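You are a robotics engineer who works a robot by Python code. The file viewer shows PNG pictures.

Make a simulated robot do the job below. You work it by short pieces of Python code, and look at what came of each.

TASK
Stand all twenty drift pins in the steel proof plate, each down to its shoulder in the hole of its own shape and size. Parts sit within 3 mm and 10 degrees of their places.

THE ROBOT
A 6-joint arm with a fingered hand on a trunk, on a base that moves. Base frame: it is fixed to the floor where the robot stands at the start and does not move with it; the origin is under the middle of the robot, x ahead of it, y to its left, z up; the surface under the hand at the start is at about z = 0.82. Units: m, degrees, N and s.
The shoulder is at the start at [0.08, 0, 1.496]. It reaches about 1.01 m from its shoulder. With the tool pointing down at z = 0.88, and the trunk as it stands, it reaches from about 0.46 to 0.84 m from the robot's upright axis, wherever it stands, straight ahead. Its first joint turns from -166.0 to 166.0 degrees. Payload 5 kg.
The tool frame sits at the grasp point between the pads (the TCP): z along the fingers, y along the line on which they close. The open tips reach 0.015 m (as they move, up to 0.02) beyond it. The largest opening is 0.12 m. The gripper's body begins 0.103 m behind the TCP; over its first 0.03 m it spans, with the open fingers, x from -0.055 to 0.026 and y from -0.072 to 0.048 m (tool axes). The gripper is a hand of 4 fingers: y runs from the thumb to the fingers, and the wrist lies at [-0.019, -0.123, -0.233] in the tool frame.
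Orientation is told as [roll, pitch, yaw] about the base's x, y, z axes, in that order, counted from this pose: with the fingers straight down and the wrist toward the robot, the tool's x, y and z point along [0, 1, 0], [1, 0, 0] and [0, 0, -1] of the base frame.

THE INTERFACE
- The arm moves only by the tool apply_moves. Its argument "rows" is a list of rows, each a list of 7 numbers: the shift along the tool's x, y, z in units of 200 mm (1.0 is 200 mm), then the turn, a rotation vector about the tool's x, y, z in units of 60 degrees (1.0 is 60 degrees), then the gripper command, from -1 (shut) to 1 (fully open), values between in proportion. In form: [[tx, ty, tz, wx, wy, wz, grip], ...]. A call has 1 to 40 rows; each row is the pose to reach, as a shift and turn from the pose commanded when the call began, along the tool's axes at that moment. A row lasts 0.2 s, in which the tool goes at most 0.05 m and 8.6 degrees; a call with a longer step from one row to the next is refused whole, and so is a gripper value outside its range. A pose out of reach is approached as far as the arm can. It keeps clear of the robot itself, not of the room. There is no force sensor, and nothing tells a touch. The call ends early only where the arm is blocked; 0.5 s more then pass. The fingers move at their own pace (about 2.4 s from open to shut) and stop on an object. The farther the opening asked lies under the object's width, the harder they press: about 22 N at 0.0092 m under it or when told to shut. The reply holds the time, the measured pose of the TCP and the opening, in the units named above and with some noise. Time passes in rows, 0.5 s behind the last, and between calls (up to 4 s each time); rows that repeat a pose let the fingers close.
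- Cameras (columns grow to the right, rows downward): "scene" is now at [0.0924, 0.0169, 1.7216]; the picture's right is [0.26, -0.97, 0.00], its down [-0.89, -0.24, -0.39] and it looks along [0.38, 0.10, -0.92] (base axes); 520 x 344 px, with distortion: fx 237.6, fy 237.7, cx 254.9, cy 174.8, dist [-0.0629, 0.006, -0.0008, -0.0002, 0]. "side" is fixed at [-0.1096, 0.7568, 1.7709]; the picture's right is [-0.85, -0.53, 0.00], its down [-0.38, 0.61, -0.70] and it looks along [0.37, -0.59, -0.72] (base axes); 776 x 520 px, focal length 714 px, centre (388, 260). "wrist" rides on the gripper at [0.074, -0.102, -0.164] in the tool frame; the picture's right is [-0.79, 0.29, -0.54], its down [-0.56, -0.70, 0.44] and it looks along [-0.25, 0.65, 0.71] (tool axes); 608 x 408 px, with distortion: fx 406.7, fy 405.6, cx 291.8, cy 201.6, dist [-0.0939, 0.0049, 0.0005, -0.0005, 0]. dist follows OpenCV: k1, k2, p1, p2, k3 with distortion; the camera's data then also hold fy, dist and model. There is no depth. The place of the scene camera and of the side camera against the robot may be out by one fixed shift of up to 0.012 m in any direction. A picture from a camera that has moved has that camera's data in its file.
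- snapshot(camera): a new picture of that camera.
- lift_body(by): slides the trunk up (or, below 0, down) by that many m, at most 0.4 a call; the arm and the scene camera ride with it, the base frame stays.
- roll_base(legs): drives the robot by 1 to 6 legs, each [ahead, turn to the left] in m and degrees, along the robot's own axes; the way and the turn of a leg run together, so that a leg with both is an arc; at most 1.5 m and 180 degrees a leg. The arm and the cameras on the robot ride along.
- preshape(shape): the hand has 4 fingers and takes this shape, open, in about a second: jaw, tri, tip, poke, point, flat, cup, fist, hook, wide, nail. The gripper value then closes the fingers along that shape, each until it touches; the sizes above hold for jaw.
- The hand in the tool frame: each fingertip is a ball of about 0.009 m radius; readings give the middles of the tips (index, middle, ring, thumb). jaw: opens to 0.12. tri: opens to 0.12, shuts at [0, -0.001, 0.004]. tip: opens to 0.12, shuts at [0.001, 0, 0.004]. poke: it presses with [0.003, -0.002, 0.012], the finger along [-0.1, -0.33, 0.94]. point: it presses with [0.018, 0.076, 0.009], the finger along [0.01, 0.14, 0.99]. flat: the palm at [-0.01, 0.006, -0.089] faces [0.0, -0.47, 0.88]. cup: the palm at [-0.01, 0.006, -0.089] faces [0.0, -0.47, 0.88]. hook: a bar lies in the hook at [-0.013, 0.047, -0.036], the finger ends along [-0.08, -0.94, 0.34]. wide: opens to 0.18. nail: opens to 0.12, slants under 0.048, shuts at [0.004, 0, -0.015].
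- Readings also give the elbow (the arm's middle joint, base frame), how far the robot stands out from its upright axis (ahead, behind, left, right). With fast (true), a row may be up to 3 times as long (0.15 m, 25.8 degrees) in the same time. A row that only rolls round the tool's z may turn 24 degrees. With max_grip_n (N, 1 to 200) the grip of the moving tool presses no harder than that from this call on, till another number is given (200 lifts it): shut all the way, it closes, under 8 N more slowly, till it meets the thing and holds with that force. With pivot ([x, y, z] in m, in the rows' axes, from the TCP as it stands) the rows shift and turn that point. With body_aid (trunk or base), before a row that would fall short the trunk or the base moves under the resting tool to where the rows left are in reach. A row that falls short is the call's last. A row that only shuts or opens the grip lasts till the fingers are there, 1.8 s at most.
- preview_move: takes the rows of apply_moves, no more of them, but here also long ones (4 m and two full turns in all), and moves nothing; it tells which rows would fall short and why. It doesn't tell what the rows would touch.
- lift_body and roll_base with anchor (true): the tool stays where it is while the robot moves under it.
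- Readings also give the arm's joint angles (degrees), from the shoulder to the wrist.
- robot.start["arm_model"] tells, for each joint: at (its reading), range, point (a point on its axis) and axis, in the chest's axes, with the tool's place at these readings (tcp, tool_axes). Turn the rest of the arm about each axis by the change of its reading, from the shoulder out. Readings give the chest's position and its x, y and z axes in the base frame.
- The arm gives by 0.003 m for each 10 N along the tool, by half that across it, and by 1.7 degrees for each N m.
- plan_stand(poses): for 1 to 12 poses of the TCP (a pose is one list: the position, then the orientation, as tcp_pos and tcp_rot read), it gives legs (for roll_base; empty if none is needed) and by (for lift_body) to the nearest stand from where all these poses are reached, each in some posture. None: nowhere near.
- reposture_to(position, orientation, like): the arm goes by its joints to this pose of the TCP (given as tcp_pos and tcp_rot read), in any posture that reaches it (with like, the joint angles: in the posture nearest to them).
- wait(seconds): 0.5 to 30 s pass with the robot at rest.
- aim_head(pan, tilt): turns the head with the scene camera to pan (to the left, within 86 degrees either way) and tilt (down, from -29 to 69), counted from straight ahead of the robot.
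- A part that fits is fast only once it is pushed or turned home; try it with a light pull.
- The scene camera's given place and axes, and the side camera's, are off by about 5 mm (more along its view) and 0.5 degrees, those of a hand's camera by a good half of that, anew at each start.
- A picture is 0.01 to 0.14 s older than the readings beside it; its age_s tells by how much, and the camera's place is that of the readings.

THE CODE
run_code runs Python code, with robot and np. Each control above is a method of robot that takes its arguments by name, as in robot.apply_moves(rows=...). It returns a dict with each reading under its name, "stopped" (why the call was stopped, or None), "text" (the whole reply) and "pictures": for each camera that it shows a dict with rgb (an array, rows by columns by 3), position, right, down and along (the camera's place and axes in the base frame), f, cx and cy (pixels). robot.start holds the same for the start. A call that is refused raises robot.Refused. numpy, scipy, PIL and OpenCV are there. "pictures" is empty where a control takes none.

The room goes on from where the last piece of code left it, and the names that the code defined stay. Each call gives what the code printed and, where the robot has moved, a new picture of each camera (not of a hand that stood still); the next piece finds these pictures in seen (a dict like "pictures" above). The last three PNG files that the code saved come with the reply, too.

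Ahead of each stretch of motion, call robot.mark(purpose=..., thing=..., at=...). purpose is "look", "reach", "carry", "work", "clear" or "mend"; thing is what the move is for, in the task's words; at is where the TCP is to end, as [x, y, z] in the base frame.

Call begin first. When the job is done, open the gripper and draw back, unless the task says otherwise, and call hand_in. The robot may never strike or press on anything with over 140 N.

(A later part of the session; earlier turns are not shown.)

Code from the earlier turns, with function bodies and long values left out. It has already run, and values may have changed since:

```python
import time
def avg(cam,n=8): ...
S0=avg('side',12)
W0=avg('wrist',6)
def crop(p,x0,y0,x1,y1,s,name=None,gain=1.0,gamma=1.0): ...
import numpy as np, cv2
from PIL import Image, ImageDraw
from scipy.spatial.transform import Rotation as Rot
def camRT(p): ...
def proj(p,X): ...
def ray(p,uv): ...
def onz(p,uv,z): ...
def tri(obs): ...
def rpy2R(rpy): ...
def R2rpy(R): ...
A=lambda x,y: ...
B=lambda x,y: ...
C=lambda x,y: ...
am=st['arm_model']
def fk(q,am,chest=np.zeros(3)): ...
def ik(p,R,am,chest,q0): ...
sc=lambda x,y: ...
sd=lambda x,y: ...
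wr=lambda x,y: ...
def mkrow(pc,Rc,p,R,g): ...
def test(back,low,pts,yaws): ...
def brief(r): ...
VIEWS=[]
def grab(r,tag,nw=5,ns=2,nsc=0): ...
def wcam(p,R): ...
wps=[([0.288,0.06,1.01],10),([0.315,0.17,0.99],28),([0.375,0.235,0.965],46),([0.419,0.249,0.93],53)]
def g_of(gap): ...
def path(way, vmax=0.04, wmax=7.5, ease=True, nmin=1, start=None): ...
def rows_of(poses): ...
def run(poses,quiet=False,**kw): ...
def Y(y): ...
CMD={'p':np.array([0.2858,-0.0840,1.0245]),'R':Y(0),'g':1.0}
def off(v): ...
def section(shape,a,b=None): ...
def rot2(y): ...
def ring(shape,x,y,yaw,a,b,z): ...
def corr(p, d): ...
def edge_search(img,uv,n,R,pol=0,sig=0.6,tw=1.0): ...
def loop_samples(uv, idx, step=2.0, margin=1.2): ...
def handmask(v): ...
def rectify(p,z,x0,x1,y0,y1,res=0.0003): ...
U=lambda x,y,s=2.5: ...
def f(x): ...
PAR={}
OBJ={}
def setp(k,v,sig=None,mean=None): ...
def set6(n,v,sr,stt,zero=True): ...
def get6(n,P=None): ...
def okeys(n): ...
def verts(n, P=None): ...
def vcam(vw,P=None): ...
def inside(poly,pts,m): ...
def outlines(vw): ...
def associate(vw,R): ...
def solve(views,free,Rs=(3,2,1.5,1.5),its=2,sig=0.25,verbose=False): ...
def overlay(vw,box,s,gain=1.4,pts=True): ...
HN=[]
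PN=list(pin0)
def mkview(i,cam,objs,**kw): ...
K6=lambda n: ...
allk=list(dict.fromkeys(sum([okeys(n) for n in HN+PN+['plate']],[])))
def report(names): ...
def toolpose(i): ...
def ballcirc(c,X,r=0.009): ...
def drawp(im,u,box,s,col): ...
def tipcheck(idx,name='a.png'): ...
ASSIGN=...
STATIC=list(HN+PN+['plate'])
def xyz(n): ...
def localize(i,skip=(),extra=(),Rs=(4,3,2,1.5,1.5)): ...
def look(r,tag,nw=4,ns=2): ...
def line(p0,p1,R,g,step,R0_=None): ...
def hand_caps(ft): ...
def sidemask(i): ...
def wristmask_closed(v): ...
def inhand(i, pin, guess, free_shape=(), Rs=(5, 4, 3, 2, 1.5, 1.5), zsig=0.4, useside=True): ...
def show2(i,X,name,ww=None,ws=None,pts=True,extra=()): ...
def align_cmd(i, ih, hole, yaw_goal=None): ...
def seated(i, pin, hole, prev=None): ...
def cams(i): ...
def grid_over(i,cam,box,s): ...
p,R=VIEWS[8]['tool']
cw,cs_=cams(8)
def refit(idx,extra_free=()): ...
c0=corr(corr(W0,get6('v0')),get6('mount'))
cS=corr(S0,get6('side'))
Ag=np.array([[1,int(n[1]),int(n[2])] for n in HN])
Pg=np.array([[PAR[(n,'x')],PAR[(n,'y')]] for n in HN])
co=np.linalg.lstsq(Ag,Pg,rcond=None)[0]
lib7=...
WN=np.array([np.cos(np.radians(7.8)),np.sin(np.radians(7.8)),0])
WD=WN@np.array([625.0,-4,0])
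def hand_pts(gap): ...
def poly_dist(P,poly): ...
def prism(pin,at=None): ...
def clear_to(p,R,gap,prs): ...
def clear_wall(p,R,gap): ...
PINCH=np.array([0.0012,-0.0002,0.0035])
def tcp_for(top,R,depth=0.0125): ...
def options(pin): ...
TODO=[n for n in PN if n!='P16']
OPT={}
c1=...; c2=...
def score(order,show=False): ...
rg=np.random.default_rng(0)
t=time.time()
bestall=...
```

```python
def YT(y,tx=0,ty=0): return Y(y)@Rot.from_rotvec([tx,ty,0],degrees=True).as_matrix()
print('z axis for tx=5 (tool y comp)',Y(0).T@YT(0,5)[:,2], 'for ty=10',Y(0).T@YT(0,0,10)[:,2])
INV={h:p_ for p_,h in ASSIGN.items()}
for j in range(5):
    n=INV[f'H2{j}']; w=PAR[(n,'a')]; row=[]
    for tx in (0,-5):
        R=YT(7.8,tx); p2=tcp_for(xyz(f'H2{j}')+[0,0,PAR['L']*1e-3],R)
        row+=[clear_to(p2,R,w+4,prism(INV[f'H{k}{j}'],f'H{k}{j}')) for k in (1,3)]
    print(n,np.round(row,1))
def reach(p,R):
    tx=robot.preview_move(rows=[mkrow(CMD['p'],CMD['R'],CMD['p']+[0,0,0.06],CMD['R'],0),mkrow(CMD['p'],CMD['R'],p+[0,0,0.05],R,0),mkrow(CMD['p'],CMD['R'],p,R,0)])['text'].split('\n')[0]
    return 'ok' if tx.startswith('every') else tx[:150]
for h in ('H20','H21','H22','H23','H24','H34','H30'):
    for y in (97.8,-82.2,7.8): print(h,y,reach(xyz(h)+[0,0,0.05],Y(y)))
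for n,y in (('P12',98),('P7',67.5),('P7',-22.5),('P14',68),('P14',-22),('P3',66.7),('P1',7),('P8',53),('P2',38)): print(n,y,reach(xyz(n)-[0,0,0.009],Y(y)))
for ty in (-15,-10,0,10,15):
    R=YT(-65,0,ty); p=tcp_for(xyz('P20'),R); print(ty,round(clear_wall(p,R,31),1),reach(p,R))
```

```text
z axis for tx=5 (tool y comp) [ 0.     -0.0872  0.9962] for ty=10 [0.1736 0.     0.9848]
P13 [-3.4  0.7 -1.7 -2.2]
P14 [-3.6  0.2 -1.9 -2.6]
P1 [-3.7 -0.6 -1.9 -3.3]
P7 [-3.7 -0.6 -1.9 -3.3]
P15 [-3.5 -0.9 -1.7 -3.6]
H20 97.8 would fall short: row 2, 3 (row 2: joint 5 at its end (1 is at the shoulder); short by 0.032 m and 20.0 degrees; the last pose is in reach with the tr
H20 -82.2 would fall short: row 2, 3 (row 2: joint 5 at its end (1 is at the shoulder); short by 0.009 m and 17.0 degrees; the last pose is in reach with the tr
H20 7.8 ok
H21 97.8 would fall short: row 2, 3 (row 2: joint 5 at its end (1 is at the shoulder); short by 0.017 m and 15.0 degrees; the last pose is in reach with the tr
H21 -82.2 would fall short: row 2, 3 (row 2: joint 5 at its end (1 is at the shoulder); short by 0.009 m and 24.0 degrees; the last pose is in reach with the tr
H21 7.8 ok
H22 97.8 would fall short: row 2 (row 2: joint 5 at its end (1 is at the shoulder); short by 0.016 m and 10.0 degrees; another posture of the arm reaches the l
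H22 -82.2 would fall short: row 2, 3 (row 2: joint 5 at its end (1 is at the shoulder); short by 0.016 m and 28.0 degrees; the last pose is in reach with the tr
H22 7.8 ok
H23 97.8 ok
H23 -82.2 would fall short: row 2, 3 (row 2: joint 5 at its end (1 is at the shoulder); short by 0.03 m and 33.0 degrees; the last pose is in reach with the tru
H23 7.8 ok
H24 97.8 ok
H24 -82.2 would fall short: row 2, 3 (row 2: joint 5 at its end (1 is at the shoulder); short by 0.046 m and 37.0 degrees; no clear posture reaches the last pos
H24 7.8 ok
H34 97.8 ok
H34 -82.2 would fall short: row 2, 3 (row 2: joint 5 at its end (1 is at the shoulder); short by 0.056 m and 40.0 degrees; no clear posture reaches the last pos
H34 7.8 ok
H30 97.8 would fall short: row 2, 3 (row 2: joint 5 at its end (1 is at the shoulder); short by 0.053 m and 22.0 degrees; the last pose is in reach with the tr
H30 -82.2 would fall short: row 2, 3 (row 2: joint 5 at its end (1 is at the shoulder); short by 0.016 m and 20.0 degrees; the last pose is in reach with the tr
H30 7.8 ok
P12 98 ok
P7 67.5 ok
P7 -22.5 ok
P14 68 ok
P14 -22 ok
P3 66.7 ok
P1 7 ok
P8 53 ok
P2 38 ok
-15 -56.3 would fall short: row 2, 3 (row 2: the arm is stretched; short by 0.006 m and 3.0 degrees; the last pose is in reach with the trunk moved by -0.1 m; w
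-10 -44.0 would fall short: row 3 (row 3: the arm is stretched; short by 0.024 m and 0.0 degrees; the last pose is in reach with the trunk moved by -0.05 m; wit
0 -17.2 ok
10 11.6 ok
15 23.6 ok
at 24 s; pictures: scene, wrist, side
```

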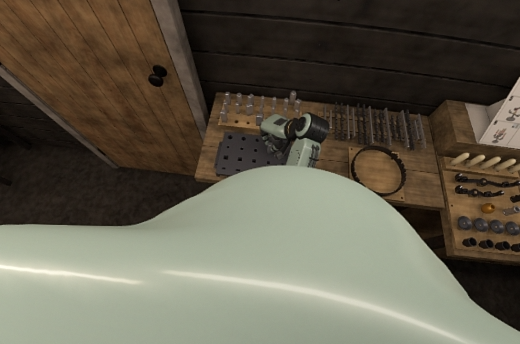

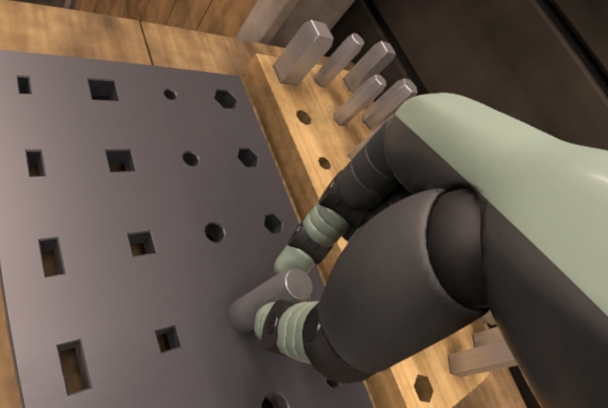

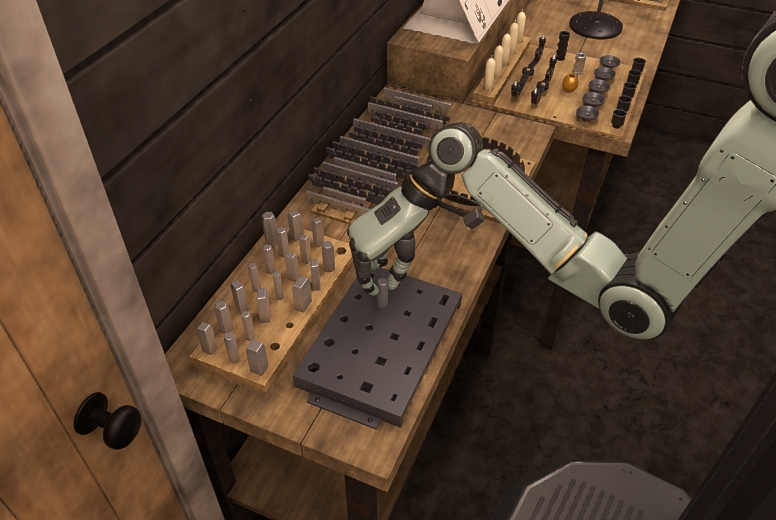

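```python
chest=np.array([-0.2225,0.0006,1.4168])
def joints(p,R,q0=(-10,15,0,100,20,-90,-40)):
    q,e=ik(p,R,am,chest,q0); return q,e
def feas(p,R):
    for dz in (0,0.055):
        q,e=joints(p+[0,0,dz],R)
        if e>0.01 or abs(q[5])>112 or q[3]<35 or q[3]>143: return False
    return True
for h in ('H20','H21','H22','H23','H30','H31','H34'):
    print(h,[(ty,int(joints(xyz(h)+[0,0,0.105],YT(97.8,0,ty))[0][5])) for ty in (0,-10,-15,-20,10,20)])
def clear_to(p,R,gap,prs):
    h=hand_pts(gap); X=p*1e3+h[:,:3]@R.T; poly,zt=prs; d=poly_dist(X[:,:2],poly)
    return (np.minimum(np.hypot(d,np.maximum(0,X[:,2]-zt+6.6)),np.hypot(d+1.9*(d>0),np.maximum(0,X[:,2]-zt)))-h[:,3]).min()
```

```text
H20 [(0, -126), (-10, -121), (-15, -118), (-20, -115), (10, -131), (20, -134)]
H21 [(0, -123), (-10, -118), (-15, -114), (-20, -111), (10, -128), (20, -131)]
H22 [(0, -120), (-10, -114), (-15, -110), (-20, -106), (10, -124), (20, -128)]
H23 [(0, -116), (-10, -110), (-15, -106), (-20, -102), (10, -120), (20, -124)]
H30 [(0, -129), (-10, -124), (-15, -121), (-20, -117), (10, -134), (20, -138)]
H31 [(0, -126), (-10, -120), (-15, -116), (-20, -113), (10, -131), (20, -134)]
H34 [(0, -113), (-10, -106), (-15, -102), (-20, -98), (10, -118), (20, -122)]
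at 24 s; pictures: none, as the robot has not moved
```

```python
FE={}
def fe(n,y,ty,top):
    k=(n,round(y),ty)
    if k not in FE: R=YT(y,0,ty); FE[k]=feas(tcp_for(top,R),R)
    return FE[k]
OPT={}
for n in TODO:
    OPT[n]=[]
    ops=[o+(0,) for o in options(n)]
    if OBJ[n]['shape'] in('sq','rect'): ops+=[o+(-22,) for o in options(n) if o[1]>90]
    if n=='P20': ops=[(-65,-22.2,PAR[(n,'a')],11)]
    for y1,y2,w,ty in ops:
        t1=xyz(n); t2=xyz(ASSIGN[n])+[0,0,PAR['L']*1e-3]
        if n!='P20' and not(fe(n,y1,ty,t1) and (fe(ASSIGN[n],y2,ty,t2) or (ty==0 and y2>90 and ASSIGN[n] in('H24','H34')))): continue
        R1,R2=YT(y1,0,ty),YT(y2,0,ty); p1=tcp_for(t1,R1); p2=tcp_for(t2,R2)
        c1=np.array([clear_to(p1,R1,w+9,prism(m))-(4 if m=='P20' else 0) if m!=n else 99 for m in PN]); c2=np.array([clear_to(p2,R2,w+4,prism(m,ASSIGN[m])) if m!=n else 99 for m in PN])
        OPT[n].append((y1,y2,w,ty,c1,c2,clear_wall(p1,R1,w+9)))
def score(order,show=False):
    done=np.array([m=='P16' for m in PN]); tot=0; yprev=53; plan=[]
    for n in order:
        best=None
        for y1,y2,w,ty,c1,c2,cw in OPT[n]:
            a=c1[~done].min(); b=c2[done].min()
            c=max(0,5-a)**2+max(0,3-b)**2+0.03*(abs(y1-yprev)+abs(y2-y1))+(3 if y1>90 else 0)+(3 if y2>90 else 0)+(2 if y2<0 else 0)+(0.02*(53-y2) if y2<54 else 0)+(3 if ty else 0)+(4 if OBJ[n]['shape']=='rect' and w>PAR[(n,'a')]+1 else 0)+max(0,10-cw)**2
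            if best is None or c<best[0]: best=(c,y1,y2,w,ty,a,b,cw)
        tot+=best[0]; yprev=best[2]; done[PN.index(n)]=True; plan.append((n,)+best)
        if show: print(n,OBJ[n]['shape'],ASSIGN[n],np.round(best,1))
    return (tot,plan) if show else tot
bestall=None; t=time.time()
for rep in range(4):
    o=[str(x) for x in rg.permutation(TODO)]; sc_=score(o)
    for it in range(12000):
        T=15*(0.005)**(it/12000); o2=list(o); a=rg.integers(19); x=o2.pop(a); o2.insert(rg.integers(19),x); s2=score(o2)
        if s2<sc_ or rg.random()<np.exp((sc_-s2)/T): o,sc_=o2,s2
    print(sc_,time.time()-t)
    if bestall is None or sc_<bestall[0]: bestall=(sc_,o)
_,PLAN=score(bestall[1],True)
```

```text
67.76310469288748 18.361684322357178
65.17195723927178 32.977529764175415
65.10131884297637 54.08859157562256
65.08268781971573 74.77131295204163
P8 round H12 [ 0.  53.  53.  17.1  0.   9.4 19.1 60.8]
P9 hex H00 [ 0.8 38.2 37.8 14.2  0.   7.4 51.4 66.5]
P6 hex H02 [ 0.3 37.9 37.8 18.2  0.   7.7  9.  20.8]
P5 hex H01 [ 0.3 37.5 37.8 16.3  0.   6.4  8.6 20.9]
P2 hex H03 [ 0.3 37.7 37.8 20.3  0.  13.5 24.2 20.6]
P18 rect H33 [  1.8  38.3   7.8  13.5   0.    7.2  52.1 112.5]
P7 sq H23 [  6.1 -22.5   7.8  19.3   0.    4.5   1.2  33.6]
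P15 sq H24 [  0.9   8.    7.8  21.2   0.   36.5  24.7 120.9]
P10 rect H31 [ 2.7 37.6  7.8 15.8  0.   5.5 40.6 66.8]
P20 hex H04 [ 10.  -65.  -22.2  22.3  11.   37.1  16.1  14.6]
P14 sq H21 [  9.6 -21.8  97.8  15.4 -22.   14.   26.2  66.7]
P11 round H14 [ 1.3 53.  53.  12.9  0.  10.3 10.7 61. ]
P3 rect H32 [ 3.1 66.7  7.8 15.6  0.   9.5 24.  13.1]
P17 rect H30 [  0.9   7.8   7.8  17.    0.   26.9  33.4 122.8]
P12 rect H34 [ 9.7  7.7 97.8 17.   0.  24.6  6.  76.9]
P13 sq H20 [ 7.1 99.1  7.8 13.   0.  30.4  2.3 68.3]
P1 sq H22 [  8.7   7.1  97.8  17.4 -22.   99.    3.2  30.2]
P4 round H13 [ 1.3 53.  53.  15.3  0.  76.3 11.4 14.7]
P19 round H10 [  0.   53.   53.   20.8   0.   99.   14.8 107.1]
at 24 s; pictures: none, as the robot has not moved
```

```python
lib8=r'''
ERR=[]  # (place, vision pose minus command)
def err_at(p):
    if not ERR: return np.array([-0.0004,0.0003,-0.002])
    P=np.array([e[0] for e in ERR]); E=np.array([e[1] for e in ERR]); w=np.exp(-0.5*(np.linalg.norm(P-p,axis=1)/0.09)**2)+0.02
    w=w*0.93**np.arange(len(w))[::-1]
    return w@E/w.sum()
def obstacles(skip=()):
    out=[]
    for n in STATIC:
        o=OBJ[n]
        if o['kind']=='pin' and n not in skip:
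            sz=o.get('size',n); a=PAR[(sz,'a')]; b=PAR.get((sz,'b'),a)
            out.append((n,(ring(o['shape'],PAR[(n,'x')],PAR[(n,'y')],PAR[(n,'yaw')],a,b,0)[:,:2],PAR[(n,'z')])))
    return out
def held_pts(pin,top,ax):
    a=PAR[(pin,'a')]; b=PAR.get((pin,'b'),a); r=np.abs(np.linalg.norm(section(OBJ[pin]['shape'],a,b),axis=1)).max()
    return np.array([np.r_[top*1e3+ax*s,rr] for s,rr in ((10,r),(30,r),(45,r),(57,r),(70,r-2.5),(82,r-5))])
def pose_clear(p,R,gap,obs,held=None):
    h=hand_pts(gap)
    if held is not None: h=np.vstack([h,held])
    X=p*1e3+h[:,:3]@R.T; best=((WD-X@WN-h[:,3]).min()-4,'wall'); low=X[:,2]-h[:,3]<925
    if not low.any(): return best
    X=X[low]; rr=h[low,3]
    for n,(poly,zt) in obs:
        if np.linalg.norm(X[:,:2]-poly.mean(0),axis=1).min()>55: continue
        d=poly_dist(X[:,:2],poly); c=(np.minimum(np.hypot(d,np.maximum(0,X[:,2]-zt+6.6)),np.hypot(d+1.9*(d>0),np.maximum(0,X[:,2]-zt)))-rr).min()
        if c<best[0]: best=(c,n)
    return best
def arch(pA,RA,pB,RB,zA,zT,zB,n=240):
    # straight up to zA, round over to zT, across, round down to zB, straight down
    D=np.linalg.norm((pB-pA)[:2]); lat=min(0.07,D/2); t=np.linspace(0,np.pi/2,30)
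    s=np.r_[0,lat*(1-np.cos(t)),D-lat+lat*np.sin(t),D]; z=np.r_[pA[2],zA+(zT-zA)*np.sin(t),zB+(zT-zB)*np.cos(t),pB[2]]
    l=np.r_[0,np.cumsum(np.hypot(np.diff(s),np.diff(z))+1e-9)]; u=np.linspace(0,l[-1],n); s=np.interp(u,l,s); z=np.interp(u,l,z)
    P=np.c_[pA[:2]+np.outer(s/D,(pB-pA)[:2]),z]; f=np.clip((u-l[1])/(l[-2]-l[1]),0,1); f=0.5*f+0.5*(3*f*f-2*f**3)
    rv=Rot.from_matrix(RB@RA.T).as_rotvec()
    return P,f,rv,u,(l[1],l[-2])
def timed(P,f,rv,u,RA,v0,d0,v1,d1,vmax=0.042,wmax=7.8,acc=0.011):
    du=u[1]-u[0]; dth=np.abs(np.gradient(f))*np.degrees(np.linalg.norm(rv))/du
    v=np.minimum(vmax,wmax/np.maximum(dth,1e-6)); v[u<d0]=np.minimum(v[u<d0],v0); m=u>u[-1]-d1; v[m]=np.minimum(v[m],v1)
    v[0]=0.003; v[-1]=0.002
    for k in range(1,len(v)): v[k]=min(v[k],np.sqrt(v[k-1]**2+2*acc*du))
    for k in range(len(v)-2,-1,-1): v[k]=min(v[k],np.sqrt(v[k+1]**2+2*acc*0.7*du))
    T=np.r_[0,np.cumsum(2*du/(v[1:]+v[:-1]))]; n=int(np.ceil(T[-1])); tt=np.linspace(0,T[-1],n+1)[1:]; uu=np.interp(tt,T,u)
    return [(np.array([np.interp(x,u,P[:,j]) for j in range(3)]),Rot.from_rotvec(rv*np.interp(x,u,f)).as_matrix()@RA) for x in uu],uu
def plan_carry(pin,pA,RA,pB,RB,top,ax):
    obs=obstacles(); held=held_pts(pin,top,ax); e=np.array([0,0,-0.002]); best=None; gap=PAR[(pin,'a')]-3
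    for zA in (0.036,0.055,0.07,0.085):
        for zB in (0.004,0.025,0.04,0.055):
            for ex in (0.014,0.022,0.032):
                a,b=pA[2]+zA,pB[2]+zB; zT=max(a,b)+ex
                P,f,rv,u,_=arch(pA,RA,pB,RB,a,zT,b); cost=u[-1]+(0.032-ex)*0.3
                if best is not None and cost>=best[0]: continue
                ok=True; cmin=(99,'')
                for k in range(0,len(u),3):
                    if u[k]<0.03 or u[k]>u[-1]-0.004: continue
                    c=pose_clear(P[k]+e,Rot.from_rotvec(rv*f[k]).as_matrix()@RA,gap,obs,held); cmin=min(cmin,c)
                    if c[0]<8: ok=False; break
                if ok: best=(cost,P,f,rv,u,cmin,(zA,zB,zT))
    cost,P,f,rv,u,cmin,zz=best; print('carry path',np.round(zz,3),'clear',round(cmin[0],1),cmin[1])
    ps,_=timed(P,f,rv,u,RA,0.012,0.026,0.012,0.008)
    return [(p,R,-1.0) for p,R in ps]
def plan_reach(pA,RA,gapA,pB,RB,gapB,rise=0.024,drop=0.024,ex=0.018):
    a,b=pA[2]+rise,pB[2]+drop; zT=max(a,b)+ex
    P,f,rv,u,(l0,l1)=arch(pA,RA,pB,RB,a,zT,b); obs=obstacles(); e=np.array([0,0,-0.002])
    cs=[pose_clear(P[k]+e,Rot.from_rotvec(rv*f[k]).as_matrix()@RA,max(gapA,gapB),obs) for k in range(0,len(u),3) if l0<u[k]<l1]
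    print('reach path clear',round(min(cs)[0],1),min(cs)[1])
    ps,uu=timed(P,f,rv,u,RA,0.014,0.016,0.013,0.02)
    if abs(gapA-gapB)<3.5: gapB=gapA if gapA>gapB-1 else gapA+3.5
    return [(p,R,g_of((gapA if x<l0 else gapB)*1e-3)) for (p,R),x in zip(ps,uu)]
def checked(ps):
    tx=robot.preview_move(rows=rows_of(ps))['text'].split('\n')[0]
    if not tx.startswith('every'): raise RuntimeError(tx)
    return ps
NAMES={'round':'round','hex':'hexagon','sq':'square','rect':'flat'}
def pname(pin):
    same=sorted([n for n in PN if OBJ[n]['shape']==OBJ[pin]['shape']],key=lambda n:PAR[(n,'a')]+PAR.get((n,'b'),0))
    return f"{['smallest','second smallest','middle','second largest','largest'][same.index(pin)]} {NAMES[OBJ[pin]['shape']]} drift pin"
JOB={}
def release(extra_down=0.0):
    pin=JOB['pin']; gap=JOB['w']+JOB.get('relgap',5); p=CMD['p']-[0,0,extra_down]; R=CMD['R']
    robot.mark(purpose='clear',thing=pname(pin),at=(p+[0,0,0.02]).tolist())
    ps=([(p,R,-1.0)] if extra_down else [])+[(p,R,g_of(gap*1e-3))]
    r=run(ps); hole=ASSIGN[pin]; n=pin+'s'
    OBJ[n]=dict(kind='pin',shape=OBJ[pin]['shape'],size=pin,thr=2.0)
    X=xyz(hole)*1e3
    setp((n,'x'),X[0],0.6); setp((n,'y'),X[1],0.6); setp((n,'z'),X[2]+PAR['L'],3); setp((n,'yaw'),PAR[(hole,'yaw')],3 if OBJ[pin]['shape']!='round' else .01); setp((n,'tx'),0,0.5); setp((n,'ty'),0,0.5)
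    STATIC.remove(hole); STATIC.append(n); JOB['gap']=gap; JOB['state']='released'
    i=look(r,pin+' released',3,3); w=localize(i,skip=[n]); w=dict(w); w['objs']=list(STATIC); w['skip']=set(STATIC)-{n}; w['mask']=wristmask_closed(VIEWS[i]); w['front']=[n]
    s=mkview(i,'side',STATIC,skip=set(STATIC)-{n},w=1.5); s['mask']=sidemask(i)
    sd,_=solve([w,s],[(n,k) for k in('x','y','z','yaw','tx','ty')],Rs=(3,2,1.5,1.5)); seat_report(n,sd)
    JOB['img']=show2(i,xyz(hole)+[0,0,0.03],None,w,s); return i
def seat_report(n,sd):
    hole=ASSIGN[OBJ[n]['size']]; V=verts(n); k=len(V)//3; d=(V[-k:].mean(0)-xyz(hole))*1e3
    print('SEAT',n,hole,'shoulder-hole',d.round(2),'lean',round(PAR[(n,'tx')],2),round(PAR[(n,'ty')],2),'dyaw',round(PAR[(n,'yaw')]-PAR[(hole,'yaw')],1),'sd z',round(sd[(n,'z')],2)); return d
def reach_for(item,above=0.0,opening=10,depth=0.0125):
    pin,_,y1,y2,w,ty=item[:6]; R=YT(y1,0,ty); G=tcp_for(xyz(pin),R,depth); pB=G-err_at(G)+[0,0,above]
    ps=checked(plan_reach(CMD['p'],CMD['R'],JOB['gap'],pB,R,w+opening,drop=max(0.002,0.024-above)))
    robot.mark(purpose='reach',thing=pname(pin),at=G.tolist())
    r=run(ps); JOB.clear(); JOB.update(pin=pin,y1=y1,y2=y2,w=w,ty=ty,depth=depth,state='open')
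    return look_open(r)
def look_open(r):
    pin=JOB['pin']; i=look(r,pin+' open',3,2); vw=localize(i); p,R=VIEWS[i]['tool']; ERR.append((p,p-CMD['p']))
    JOB['i']=i; JOB['d']=tcp_for(xyz(pin),R,JOB['depth'])-p; print('still to go (mm)',(JOB['d']*1e3).round(1))
    s=mkview(i,'side',STATIC); JOB['img']=show2(i,xyz(pin)-[0,0,0.025],None,vw,s); return i
def grasp(force=12):
    pin=JOB['pin']; d=JOB['d'].copy(); R=CMD['R']
    if abs(d[2])<0.001: d[2]=0
    tgt=CMD['p']+d if np.linalg.norm(d)>0.0006 else CMD['p']
    ps=([(tgt,R,CMD['g'])] if np.linalg.norm(d)>0.0006 else [])+[(tgt,R,-1.0)]
    r=run(ps,max_grip_n=force); i=look(r,pin+' closed',3,2); VIEWS[i]['skip']=[pin]; localize(i,skip=[pin]); p,R=VIEWS[i]['tool']
    # the head as it now stands between the fingers
    n=f'{pin}%{i}'; OBJ[n]=dict(kind='pin',shape=OBJ[pin]['shape'],size=pin,thr=2.0)
    for k,s_ in zip(('x','y','z','yaw','tx','ty'),(2,2,0.3,3 if OBJ[pin]['shape']!='round' else .01,2,2)): setp((n,k),PAR[(pin,k)],s_)
    STATIC.remove(pin); objs=[n]+[o for o in STATIC if OBJ[o]['kind']=='pin']
    w=mkview(i,'wrist',objs,skip=set(objs[1:]),front=[n]); w['mask']=wristmask_closed(VIEWS[i]); s=mkview(i,'side',objs,skip=set(objs[1:]),w=1.5); s['mask']=sidemask(i)
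    solve([w,s],[(n,k) for k in('x','y','z','yaw','tx','ty')],Rs=(4,3,2,1.5))
    V=verts(n); k=len(V)//3; top=V[:k].mean(0); ax=R.T@(V[-k:].mean(0)-top); ax/=np.linalg.norm(ax)
    JOB.update(top=R.T@(top-p),ax=ax,yaw=PAR[(n,'yaw')]-R2rpy(R)[2],state='held',i=i,R_at=R,yaww=PAR[(n,'yaw')])
    print('GRIP gap',r['finger_gap'],'top in tool',(JOB['top']*1e3).round(1),'moved',((top-xyz(pin))*1e3).round(1),'lean',round(PAR[(n,'tx')],1),round(PAR[(n,'ty')],1),'turned',round(PAR[(n,'yaw')]-PAR[(pin,'yaw')],1))
    JOB['img']=show2(i,xyz(pin)-[0,0,0.025],None,w,s); return r
def carry(hover=0.006):
    pin=JOB['pin']; hole=ASSIGN[pin]; top,ax=JOB['top'],JOB['ax']; Lt=(PAR['L']+PAR['Ls'])*1e-3
    RB=YT(JOB['y2'],0,JOB['ty']); tip=top+ax*Lt; goal=xyz(hole)+[0,0,hover]-RB@tip; pB=goal-err_at(goal)
    ps=checked(plan_carry(pin,CMD['p'],CMD['R'],pB,RB,top,ax))
    robot.mark(purpose='carry',thing=pname(pin)+' into its hole in the proof plate',at=(goal-[0,0,hover+PAR['Ls']*1e-3]).tolist())
    r=run(ps); JOB['state']='hover'; return look_hover(r)
def look_hover(r,free_shape=()):
    pin=JOB['pin']; hole=ASSIGN[pin]; ax=JOB['ax']
    i=look(r,pin+' hover',5,4); VIEWS[i]['skip']=[hole]
    # first the camera (with a rough held pin masking the holes), then the pin
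    VIEWS[i]['tool']=toolpose(mkview(i,'wrist',[])['i']); n0=f'{pin}~{i}'; p,R=VIEWS[i]['tool']; OBJ[n0]=dict(kind='pin',shape=OBJ[pin]['shape'],size=pin,shank=True)
    X=(p+R@JOB['top'])*1e3; a=R@ax; yw=R2rpy(R)[2]+JOB['yaw']
    for k,v_ in zip(('x','y','z','yaw','tx','ty'),(*X,yw,np.degrees(np.arctan2(a[0],-a[2])),np.degrees(np.arctan2(a[1],-a[2])))): setp((n0,k),v_)
    localize(i,skip=[hole],extra=[n0]); p,R=VIEWS[i]['tool']; ERR.append((p,p-CMD['p']))
    ih=inhand(i,pin,dict(top=JOB['top'],yaw=JOB['yaw'],lean=np.degrees(np.arctan2(ax[:2],ax[2]))),free_shape=free_shape,Rs=(4,3,2,1.5,1.5),zsig=0.5)
    VIEWS[i]['held']=ih['n']; JOB.update(ih=ih,i=i); pg,Rg,dy=align_cmd(i,ih,hole)
    print('HOVER tip-hole',((ih['tipw']-xyz(hole))*1e3).round(2),'turn',round(dy,1),'shift',((pg-CMD['p'])*1e3).round(1))
    JOB['img']=show2(i,xyz(hole)+[0,0,0.035],None,*ih['views']); return i
def insert(over=0.0002):
    pin=JOB['pin']; hole=ASSIGN[pin]; pg,Rg,dy=align_cmd(JOB['i'],JOB['ih'],hole); h=CMD['p'][2]-pg[2]; pg=pg-[0,0,over]
    zs=[h-0.002,h-0.0045,0.0235,0.018,0.012,0.006,0.002,0]
    r=run([(pg+[0,0,z],Rg,-1.0) for z in zs]); JOB['state']='in'
    i=look(r,pin+' in',3,3); VIEWS[i]['skip']=[hole]; localize(i,skip=[hole],extra=[]); se=seated(i,pin,hole,JOB['ih']); VIEWS[i]['held']=se['n']; JOB.update(se=se,i=i)
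    print('slide in the grip (mm)',((se['top']-JOB['ih']['top'])*1e3).round(1))
    JOB['img']=show2(i,xyz(hole)+[0,0,0.03],None,*se['views']); return se
def save(ims,name): Image.fromarray(np.vstack(ims)).save(name)
'''
open('lib8.py','w').write(lib8); exec(lib8)
for i_ in (5,7,8,9): ERR.append((VIEWS[i_]['tool'][0],VIEWS[i_]['tool'][0]-VIEWS[i_]['cmd']['p']))
JOB.update(pin='P16',w=19.0,relgap=7)
release(0.0012); im1=JOB['img']
reach_for(PLAN[0]); save([im1,JOB['img']],'a.png')
```

```text
t 25.4 cmd [0.3107 0.0832 0.9003] [ 0.1 -1.2 53. ] meas [0.3104, 0.0834, 0.9007] [0.3, -1.2, 53.2] gap 0.0265 [0.0004, 0.0227, 0.0046] [0.0009, -0.0236, 0.0037] chest z 1.4168
view 10: n=932 mad=0.25 corr [-0.04 -0.   -0.01 -0.22  0.28  0.18] sd [0.1  0.12 0.06] tool [310.9  82.5 899.2] [ 0.24 -1.15 53.04] err [ 0.3 -0.7 -1.1]
SEAT P16s H11 shoulder-hole [-0.01  0.05  1.15] lean 0.09 -0.01 dyaw 0.0 sd z 0.22
reach path clear 7.3 P16s
t 28.5 cmd [0.4529 0.302  0.9011] [ 0.  0. 53.] meas [0.4521, 0.3014, 0.8991] [0.0, 0.2, 53.3] gap 0.0284 [0.0005, 0.0241, 0.0049] [0.0005, -0.0249, 0.0047] chest z 1.4168
view 11: n=174 mad=0.24 corr [ 0.02 -0.03  0.06  0.09  0.21 -0.45] sd [0.14 0.12 0.24] tool [452.8 302.7 898.6] [ 0.08  0.1  53.16] err [-0.   0.7 -2.5]
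still to go (mm) [-0.4 -0.5  0. ]
at 28 s; pictures: scene, wrist, side, a.png
```

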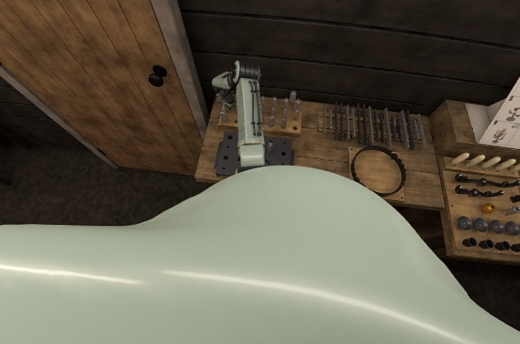

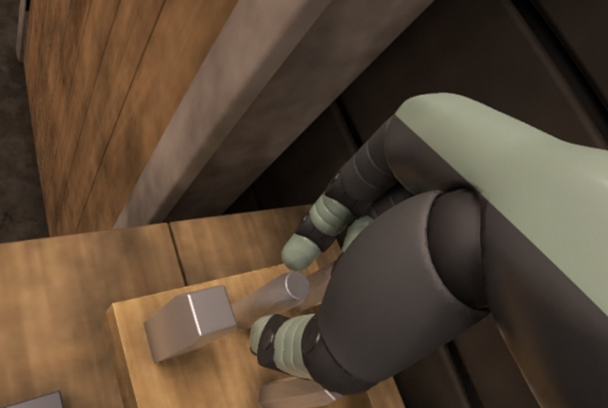

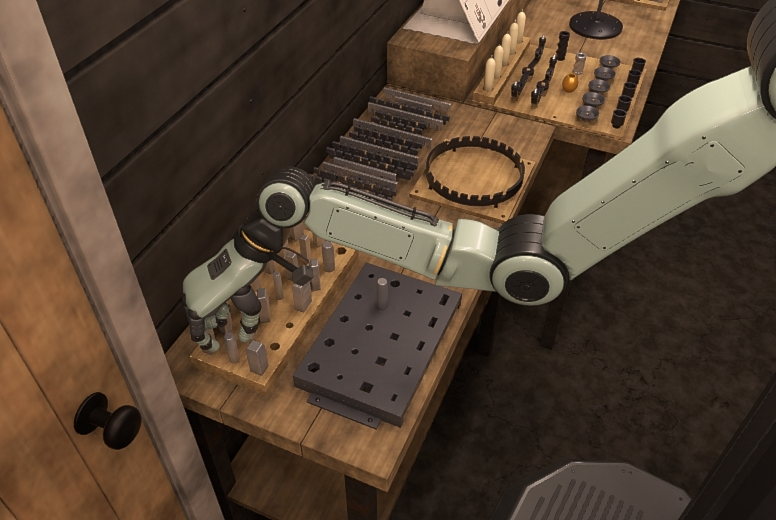

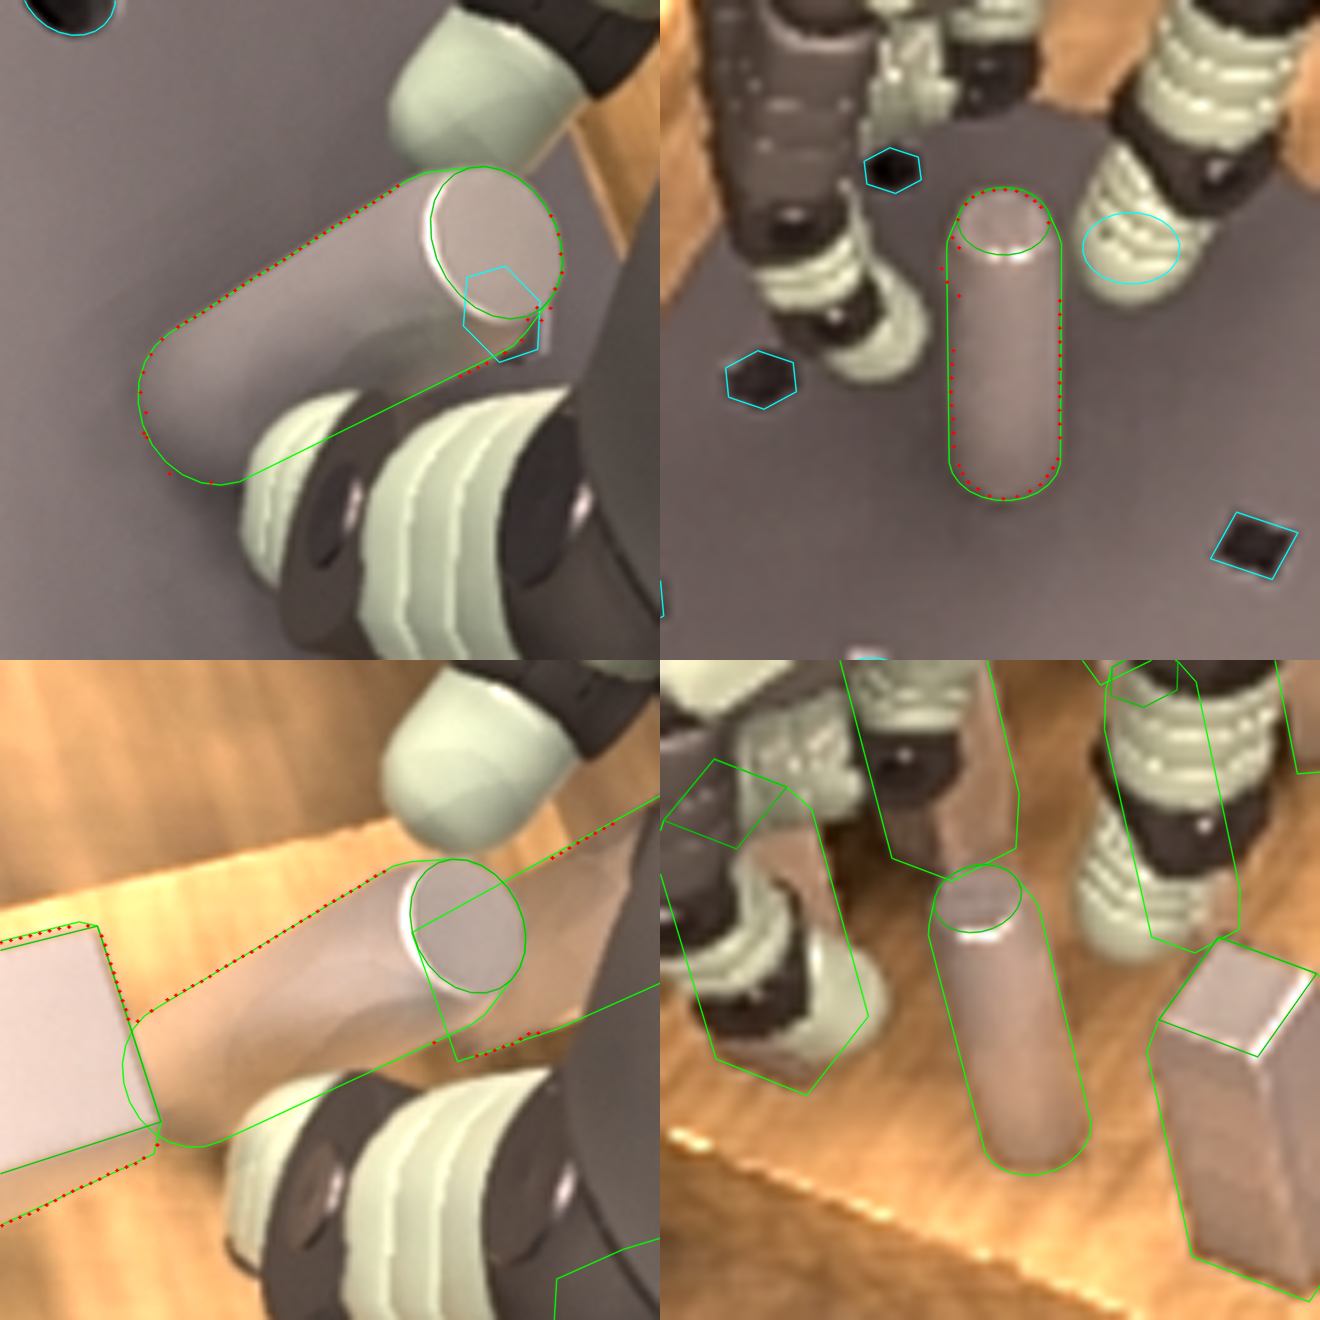

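```python
PAR['zs']=850.4
def xyz(n): return np.array([PAR[(n,'x')],PAR[(n,'y')],PAR[(n,'z')] if (n,'z') in PAR else PAR['zs']])*1e-3
r=grasp(); im1=JOB['img']
assert abs(r['finger_gap']*1e3-(JOB['w']-3))<3.5
carry(); save([im1,JOB['img']],'a.png')
```

```text
t 30.1 cmd [0.4525 0.3014 0.9011] [ 0.  0. 53.] meas [0.4521, 0.3014, 0.899] [0.0, 0.2, 53.2] gap 0.0119 [0.0028, 0.014, 0.0046] [-0.0006, -0.016, 0.0032] chest z 1.4168
view 12: n=135 mad=0.24 corr [ 0.01 -0.02  0.05  0.02  0.23 -0.42] sd [0.14 0.13 0.24] tool [452.8 302.7 898.4] [ 0.04  0.05 53.16] err [ 0.3  1.3 -2.8]
GRIP gap 0.0119 top in tool [ 1.1  0.3 -9.3] moved [0.7 0.9 0.1] lean -0.8 -1.4 turned 0.0
carry path [0.036 0.004 0.962] clear 8.8 P15
t 32.8 cmd [0.3042 0.1384 0.9357] [ 0.  0. 53.] meas [0.3024, 0.1375, 0.9349] [0.0, 0.1, 53.3] gap 0.0115 [0.0028, 0.014, 0.0046] [0.0006, -0.0158, 0.0028] chest z 1.4168
view 13: n=541 mad=0.25 corr [ 0.02  0.   -0.04 -0.03 -0.06 -0.85] sd [0.15 0.17 0.07] tool [303.2 136.7 935.4] [ 0.06  0.03 53.17] err [-0.9 -1.7 -0.3]
P8@13 top [ 1.4   0.91 -9.  ] tip [ 2.54 -2.98 77.84] lean [ 0.76 -2.56] yaw -53.2 world lean -2.21 -1.58 n,mad [[60.0, 0.14], [49.0, 0.28]] sd [0.17 0.13 0.18 0.01 0.13 0.13]
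HOVER tip-hole [-3.41 -0.92  7.14] turn 0 shift [  0.4  -1.2 -34.5]
at 33 s; pictures: scene, wrist, side, a.png
```

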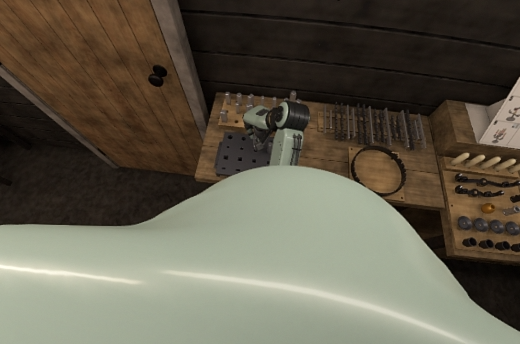

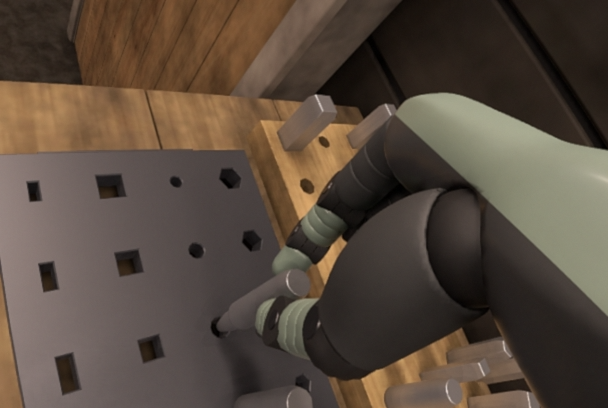

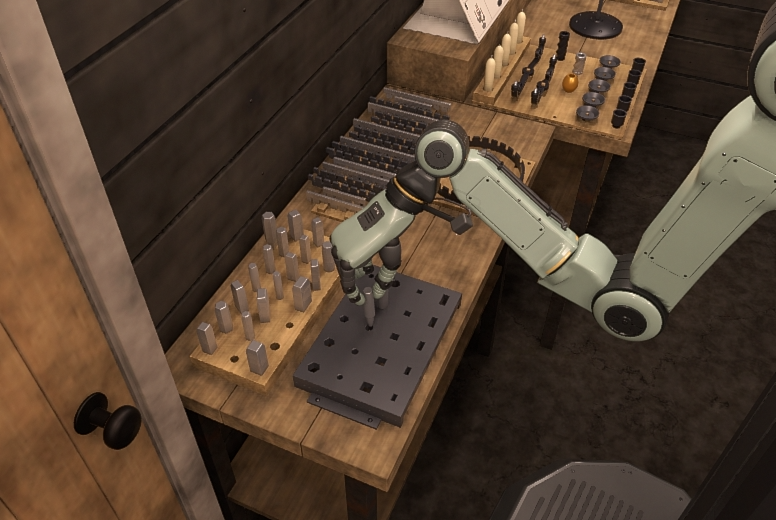

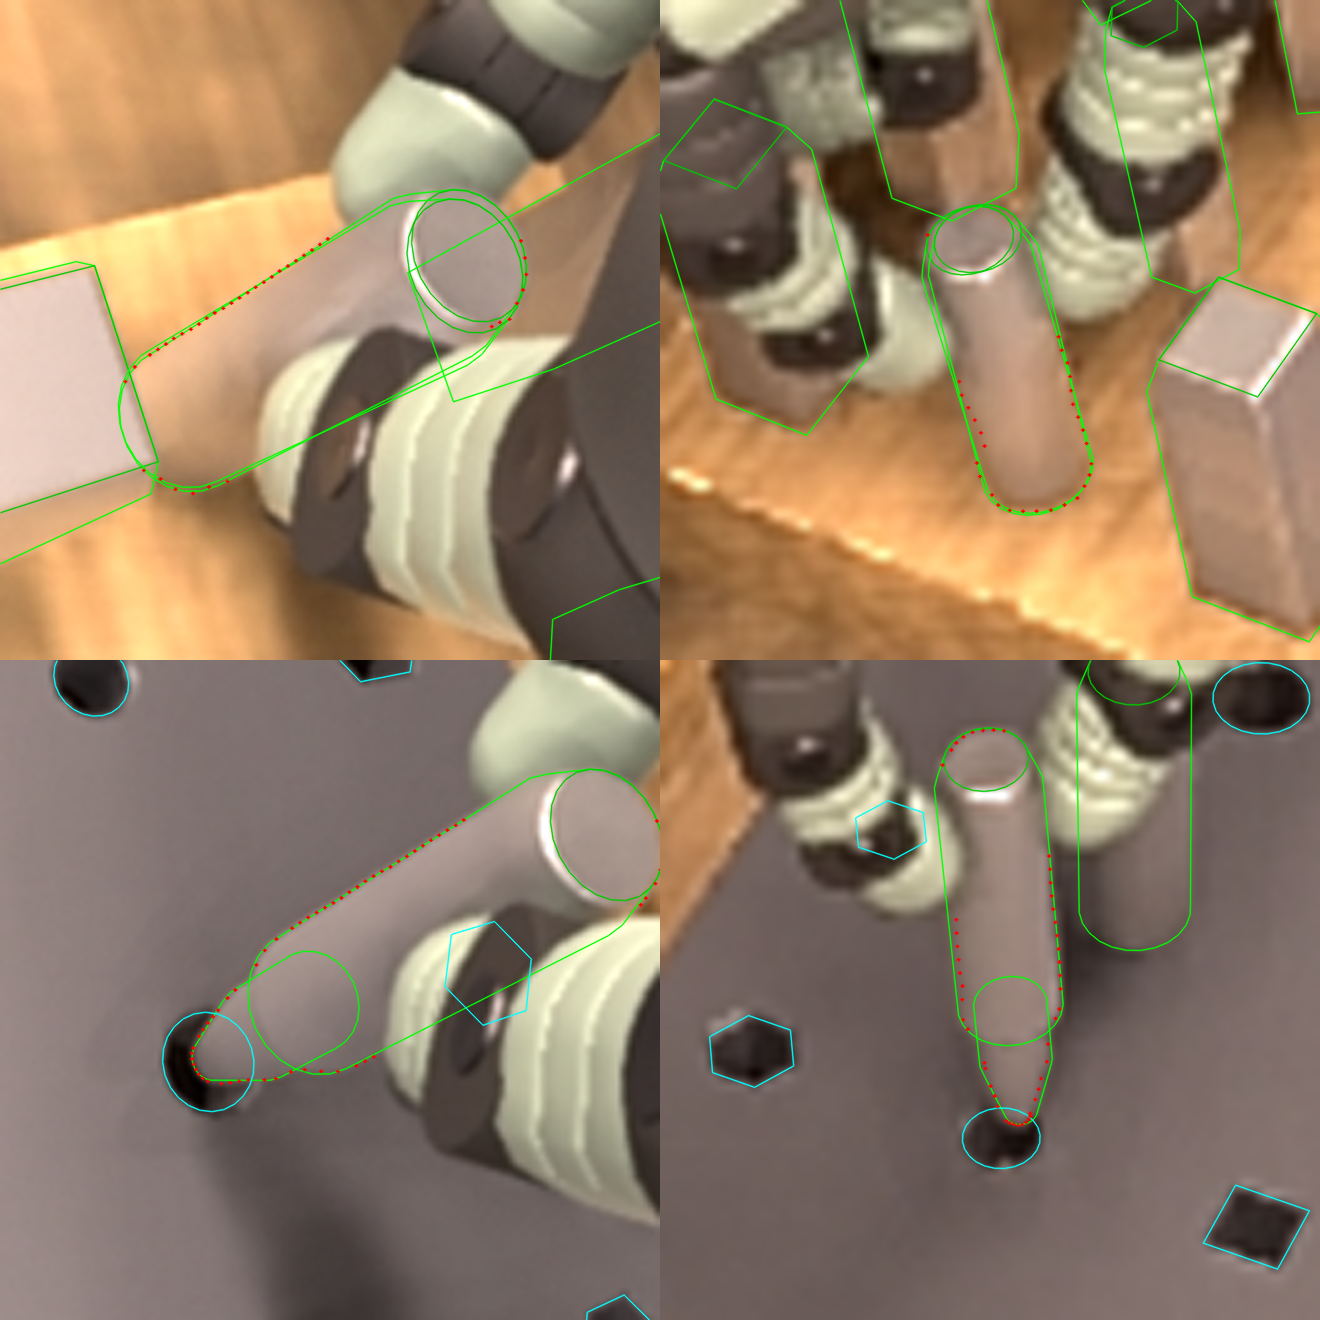

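```python
se=insert(); ims=[JOB['img']]
def is_seated(se): return abs(se['d'][2])<0.0012 and np.linalg.norm(se['d'][:2])<0.0013
PINCH=np.array([0.0013,0.0006,0.0035])
if is_seated(se):
    release(); ims.append(JOB['img']); reach_for(PLAN[1]); ims.append(JOB['img'])
save(ims,'a.png')
```

```text
t 34.7 cmd [0.3046 0.1371 0.9011] [-0.8 -2.6 53. ] meas [0.3048, 0.1368, 0.901] [-0.9, -2.5, 52.8] gap 0.0106 [0.0021, 0.0135, 0.0046] [0.0026, -0.0164, 0.0027] chest z 1.4169
view 14: n=614 mad=0.31 corr [ 0.05  0.07 -0.04 -0.19  0.12 -0.96] sd [0.12 0.14 0.06] tool [304.5 136.1 901.1] [-0.9  -2.57 52.73] err [-0.1 -1.   0. ]
P8#14 shoulder-hole [0.44 0.22 0.45] lean -0.44 -0.9 dyaw 0.0 top in tool [ 1.65  1.32 -9.25] sd z 0.26
slide in the grip (mm) [ 0.3  0.4 -0.3]
t 36.2 cmd [0.3046 0.1371 0.9011] [-0.8 -2.6 53. ] meas [0.3038, 0.1359, 0.9007] [-1.0, -2.7, 52.7] gap 0.0196 [0.0012, 0.0197, 0.0046] [0.0005, -0.0211, 0.0035] chest z 1.4168
view 15: n=613 mad=0.29 corr [ 0.04  0.01 -0.11  0.24 -1.4  -0.08] sd [0.12 0.14 0.06] tool [304.4 136.1 900.3] [-0.94 -2.54 52.72] err [-0.2 -1.  -0.8]
SEAT P8s H12 shoulder-hole [0.26 0.17 0.34] lean 0.33 0.06 dyaw 0.0 sd z 0.21
reach path clear 6.7 P8s
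t 38.8 cmd [0.4585 0.2533 0.9012] [ 0.   0.  38.2] meas [0.4594, 0.2525, 0.8997] [-0.1, -0.1, 38.2] gap 0.0228 [0.0011, 0.0219, 0.0047] [0.0003, -0.0235, 0.0045] chest z 1.4168
view 16: n=279 mad=0.27 corr [-0.02 -0.04 -0.   -0.72  0.62  0.01] sd [0.13 0.12 0.11] tool [459.4 254.2 899.1] [ 0.    0.04 38.11] err [ 0.9  0.8 -2.1]
still to go (mm) [-1.2 -0.5 -0.3]
at 39 s; pictures: scene, wrist, side, a.png
```

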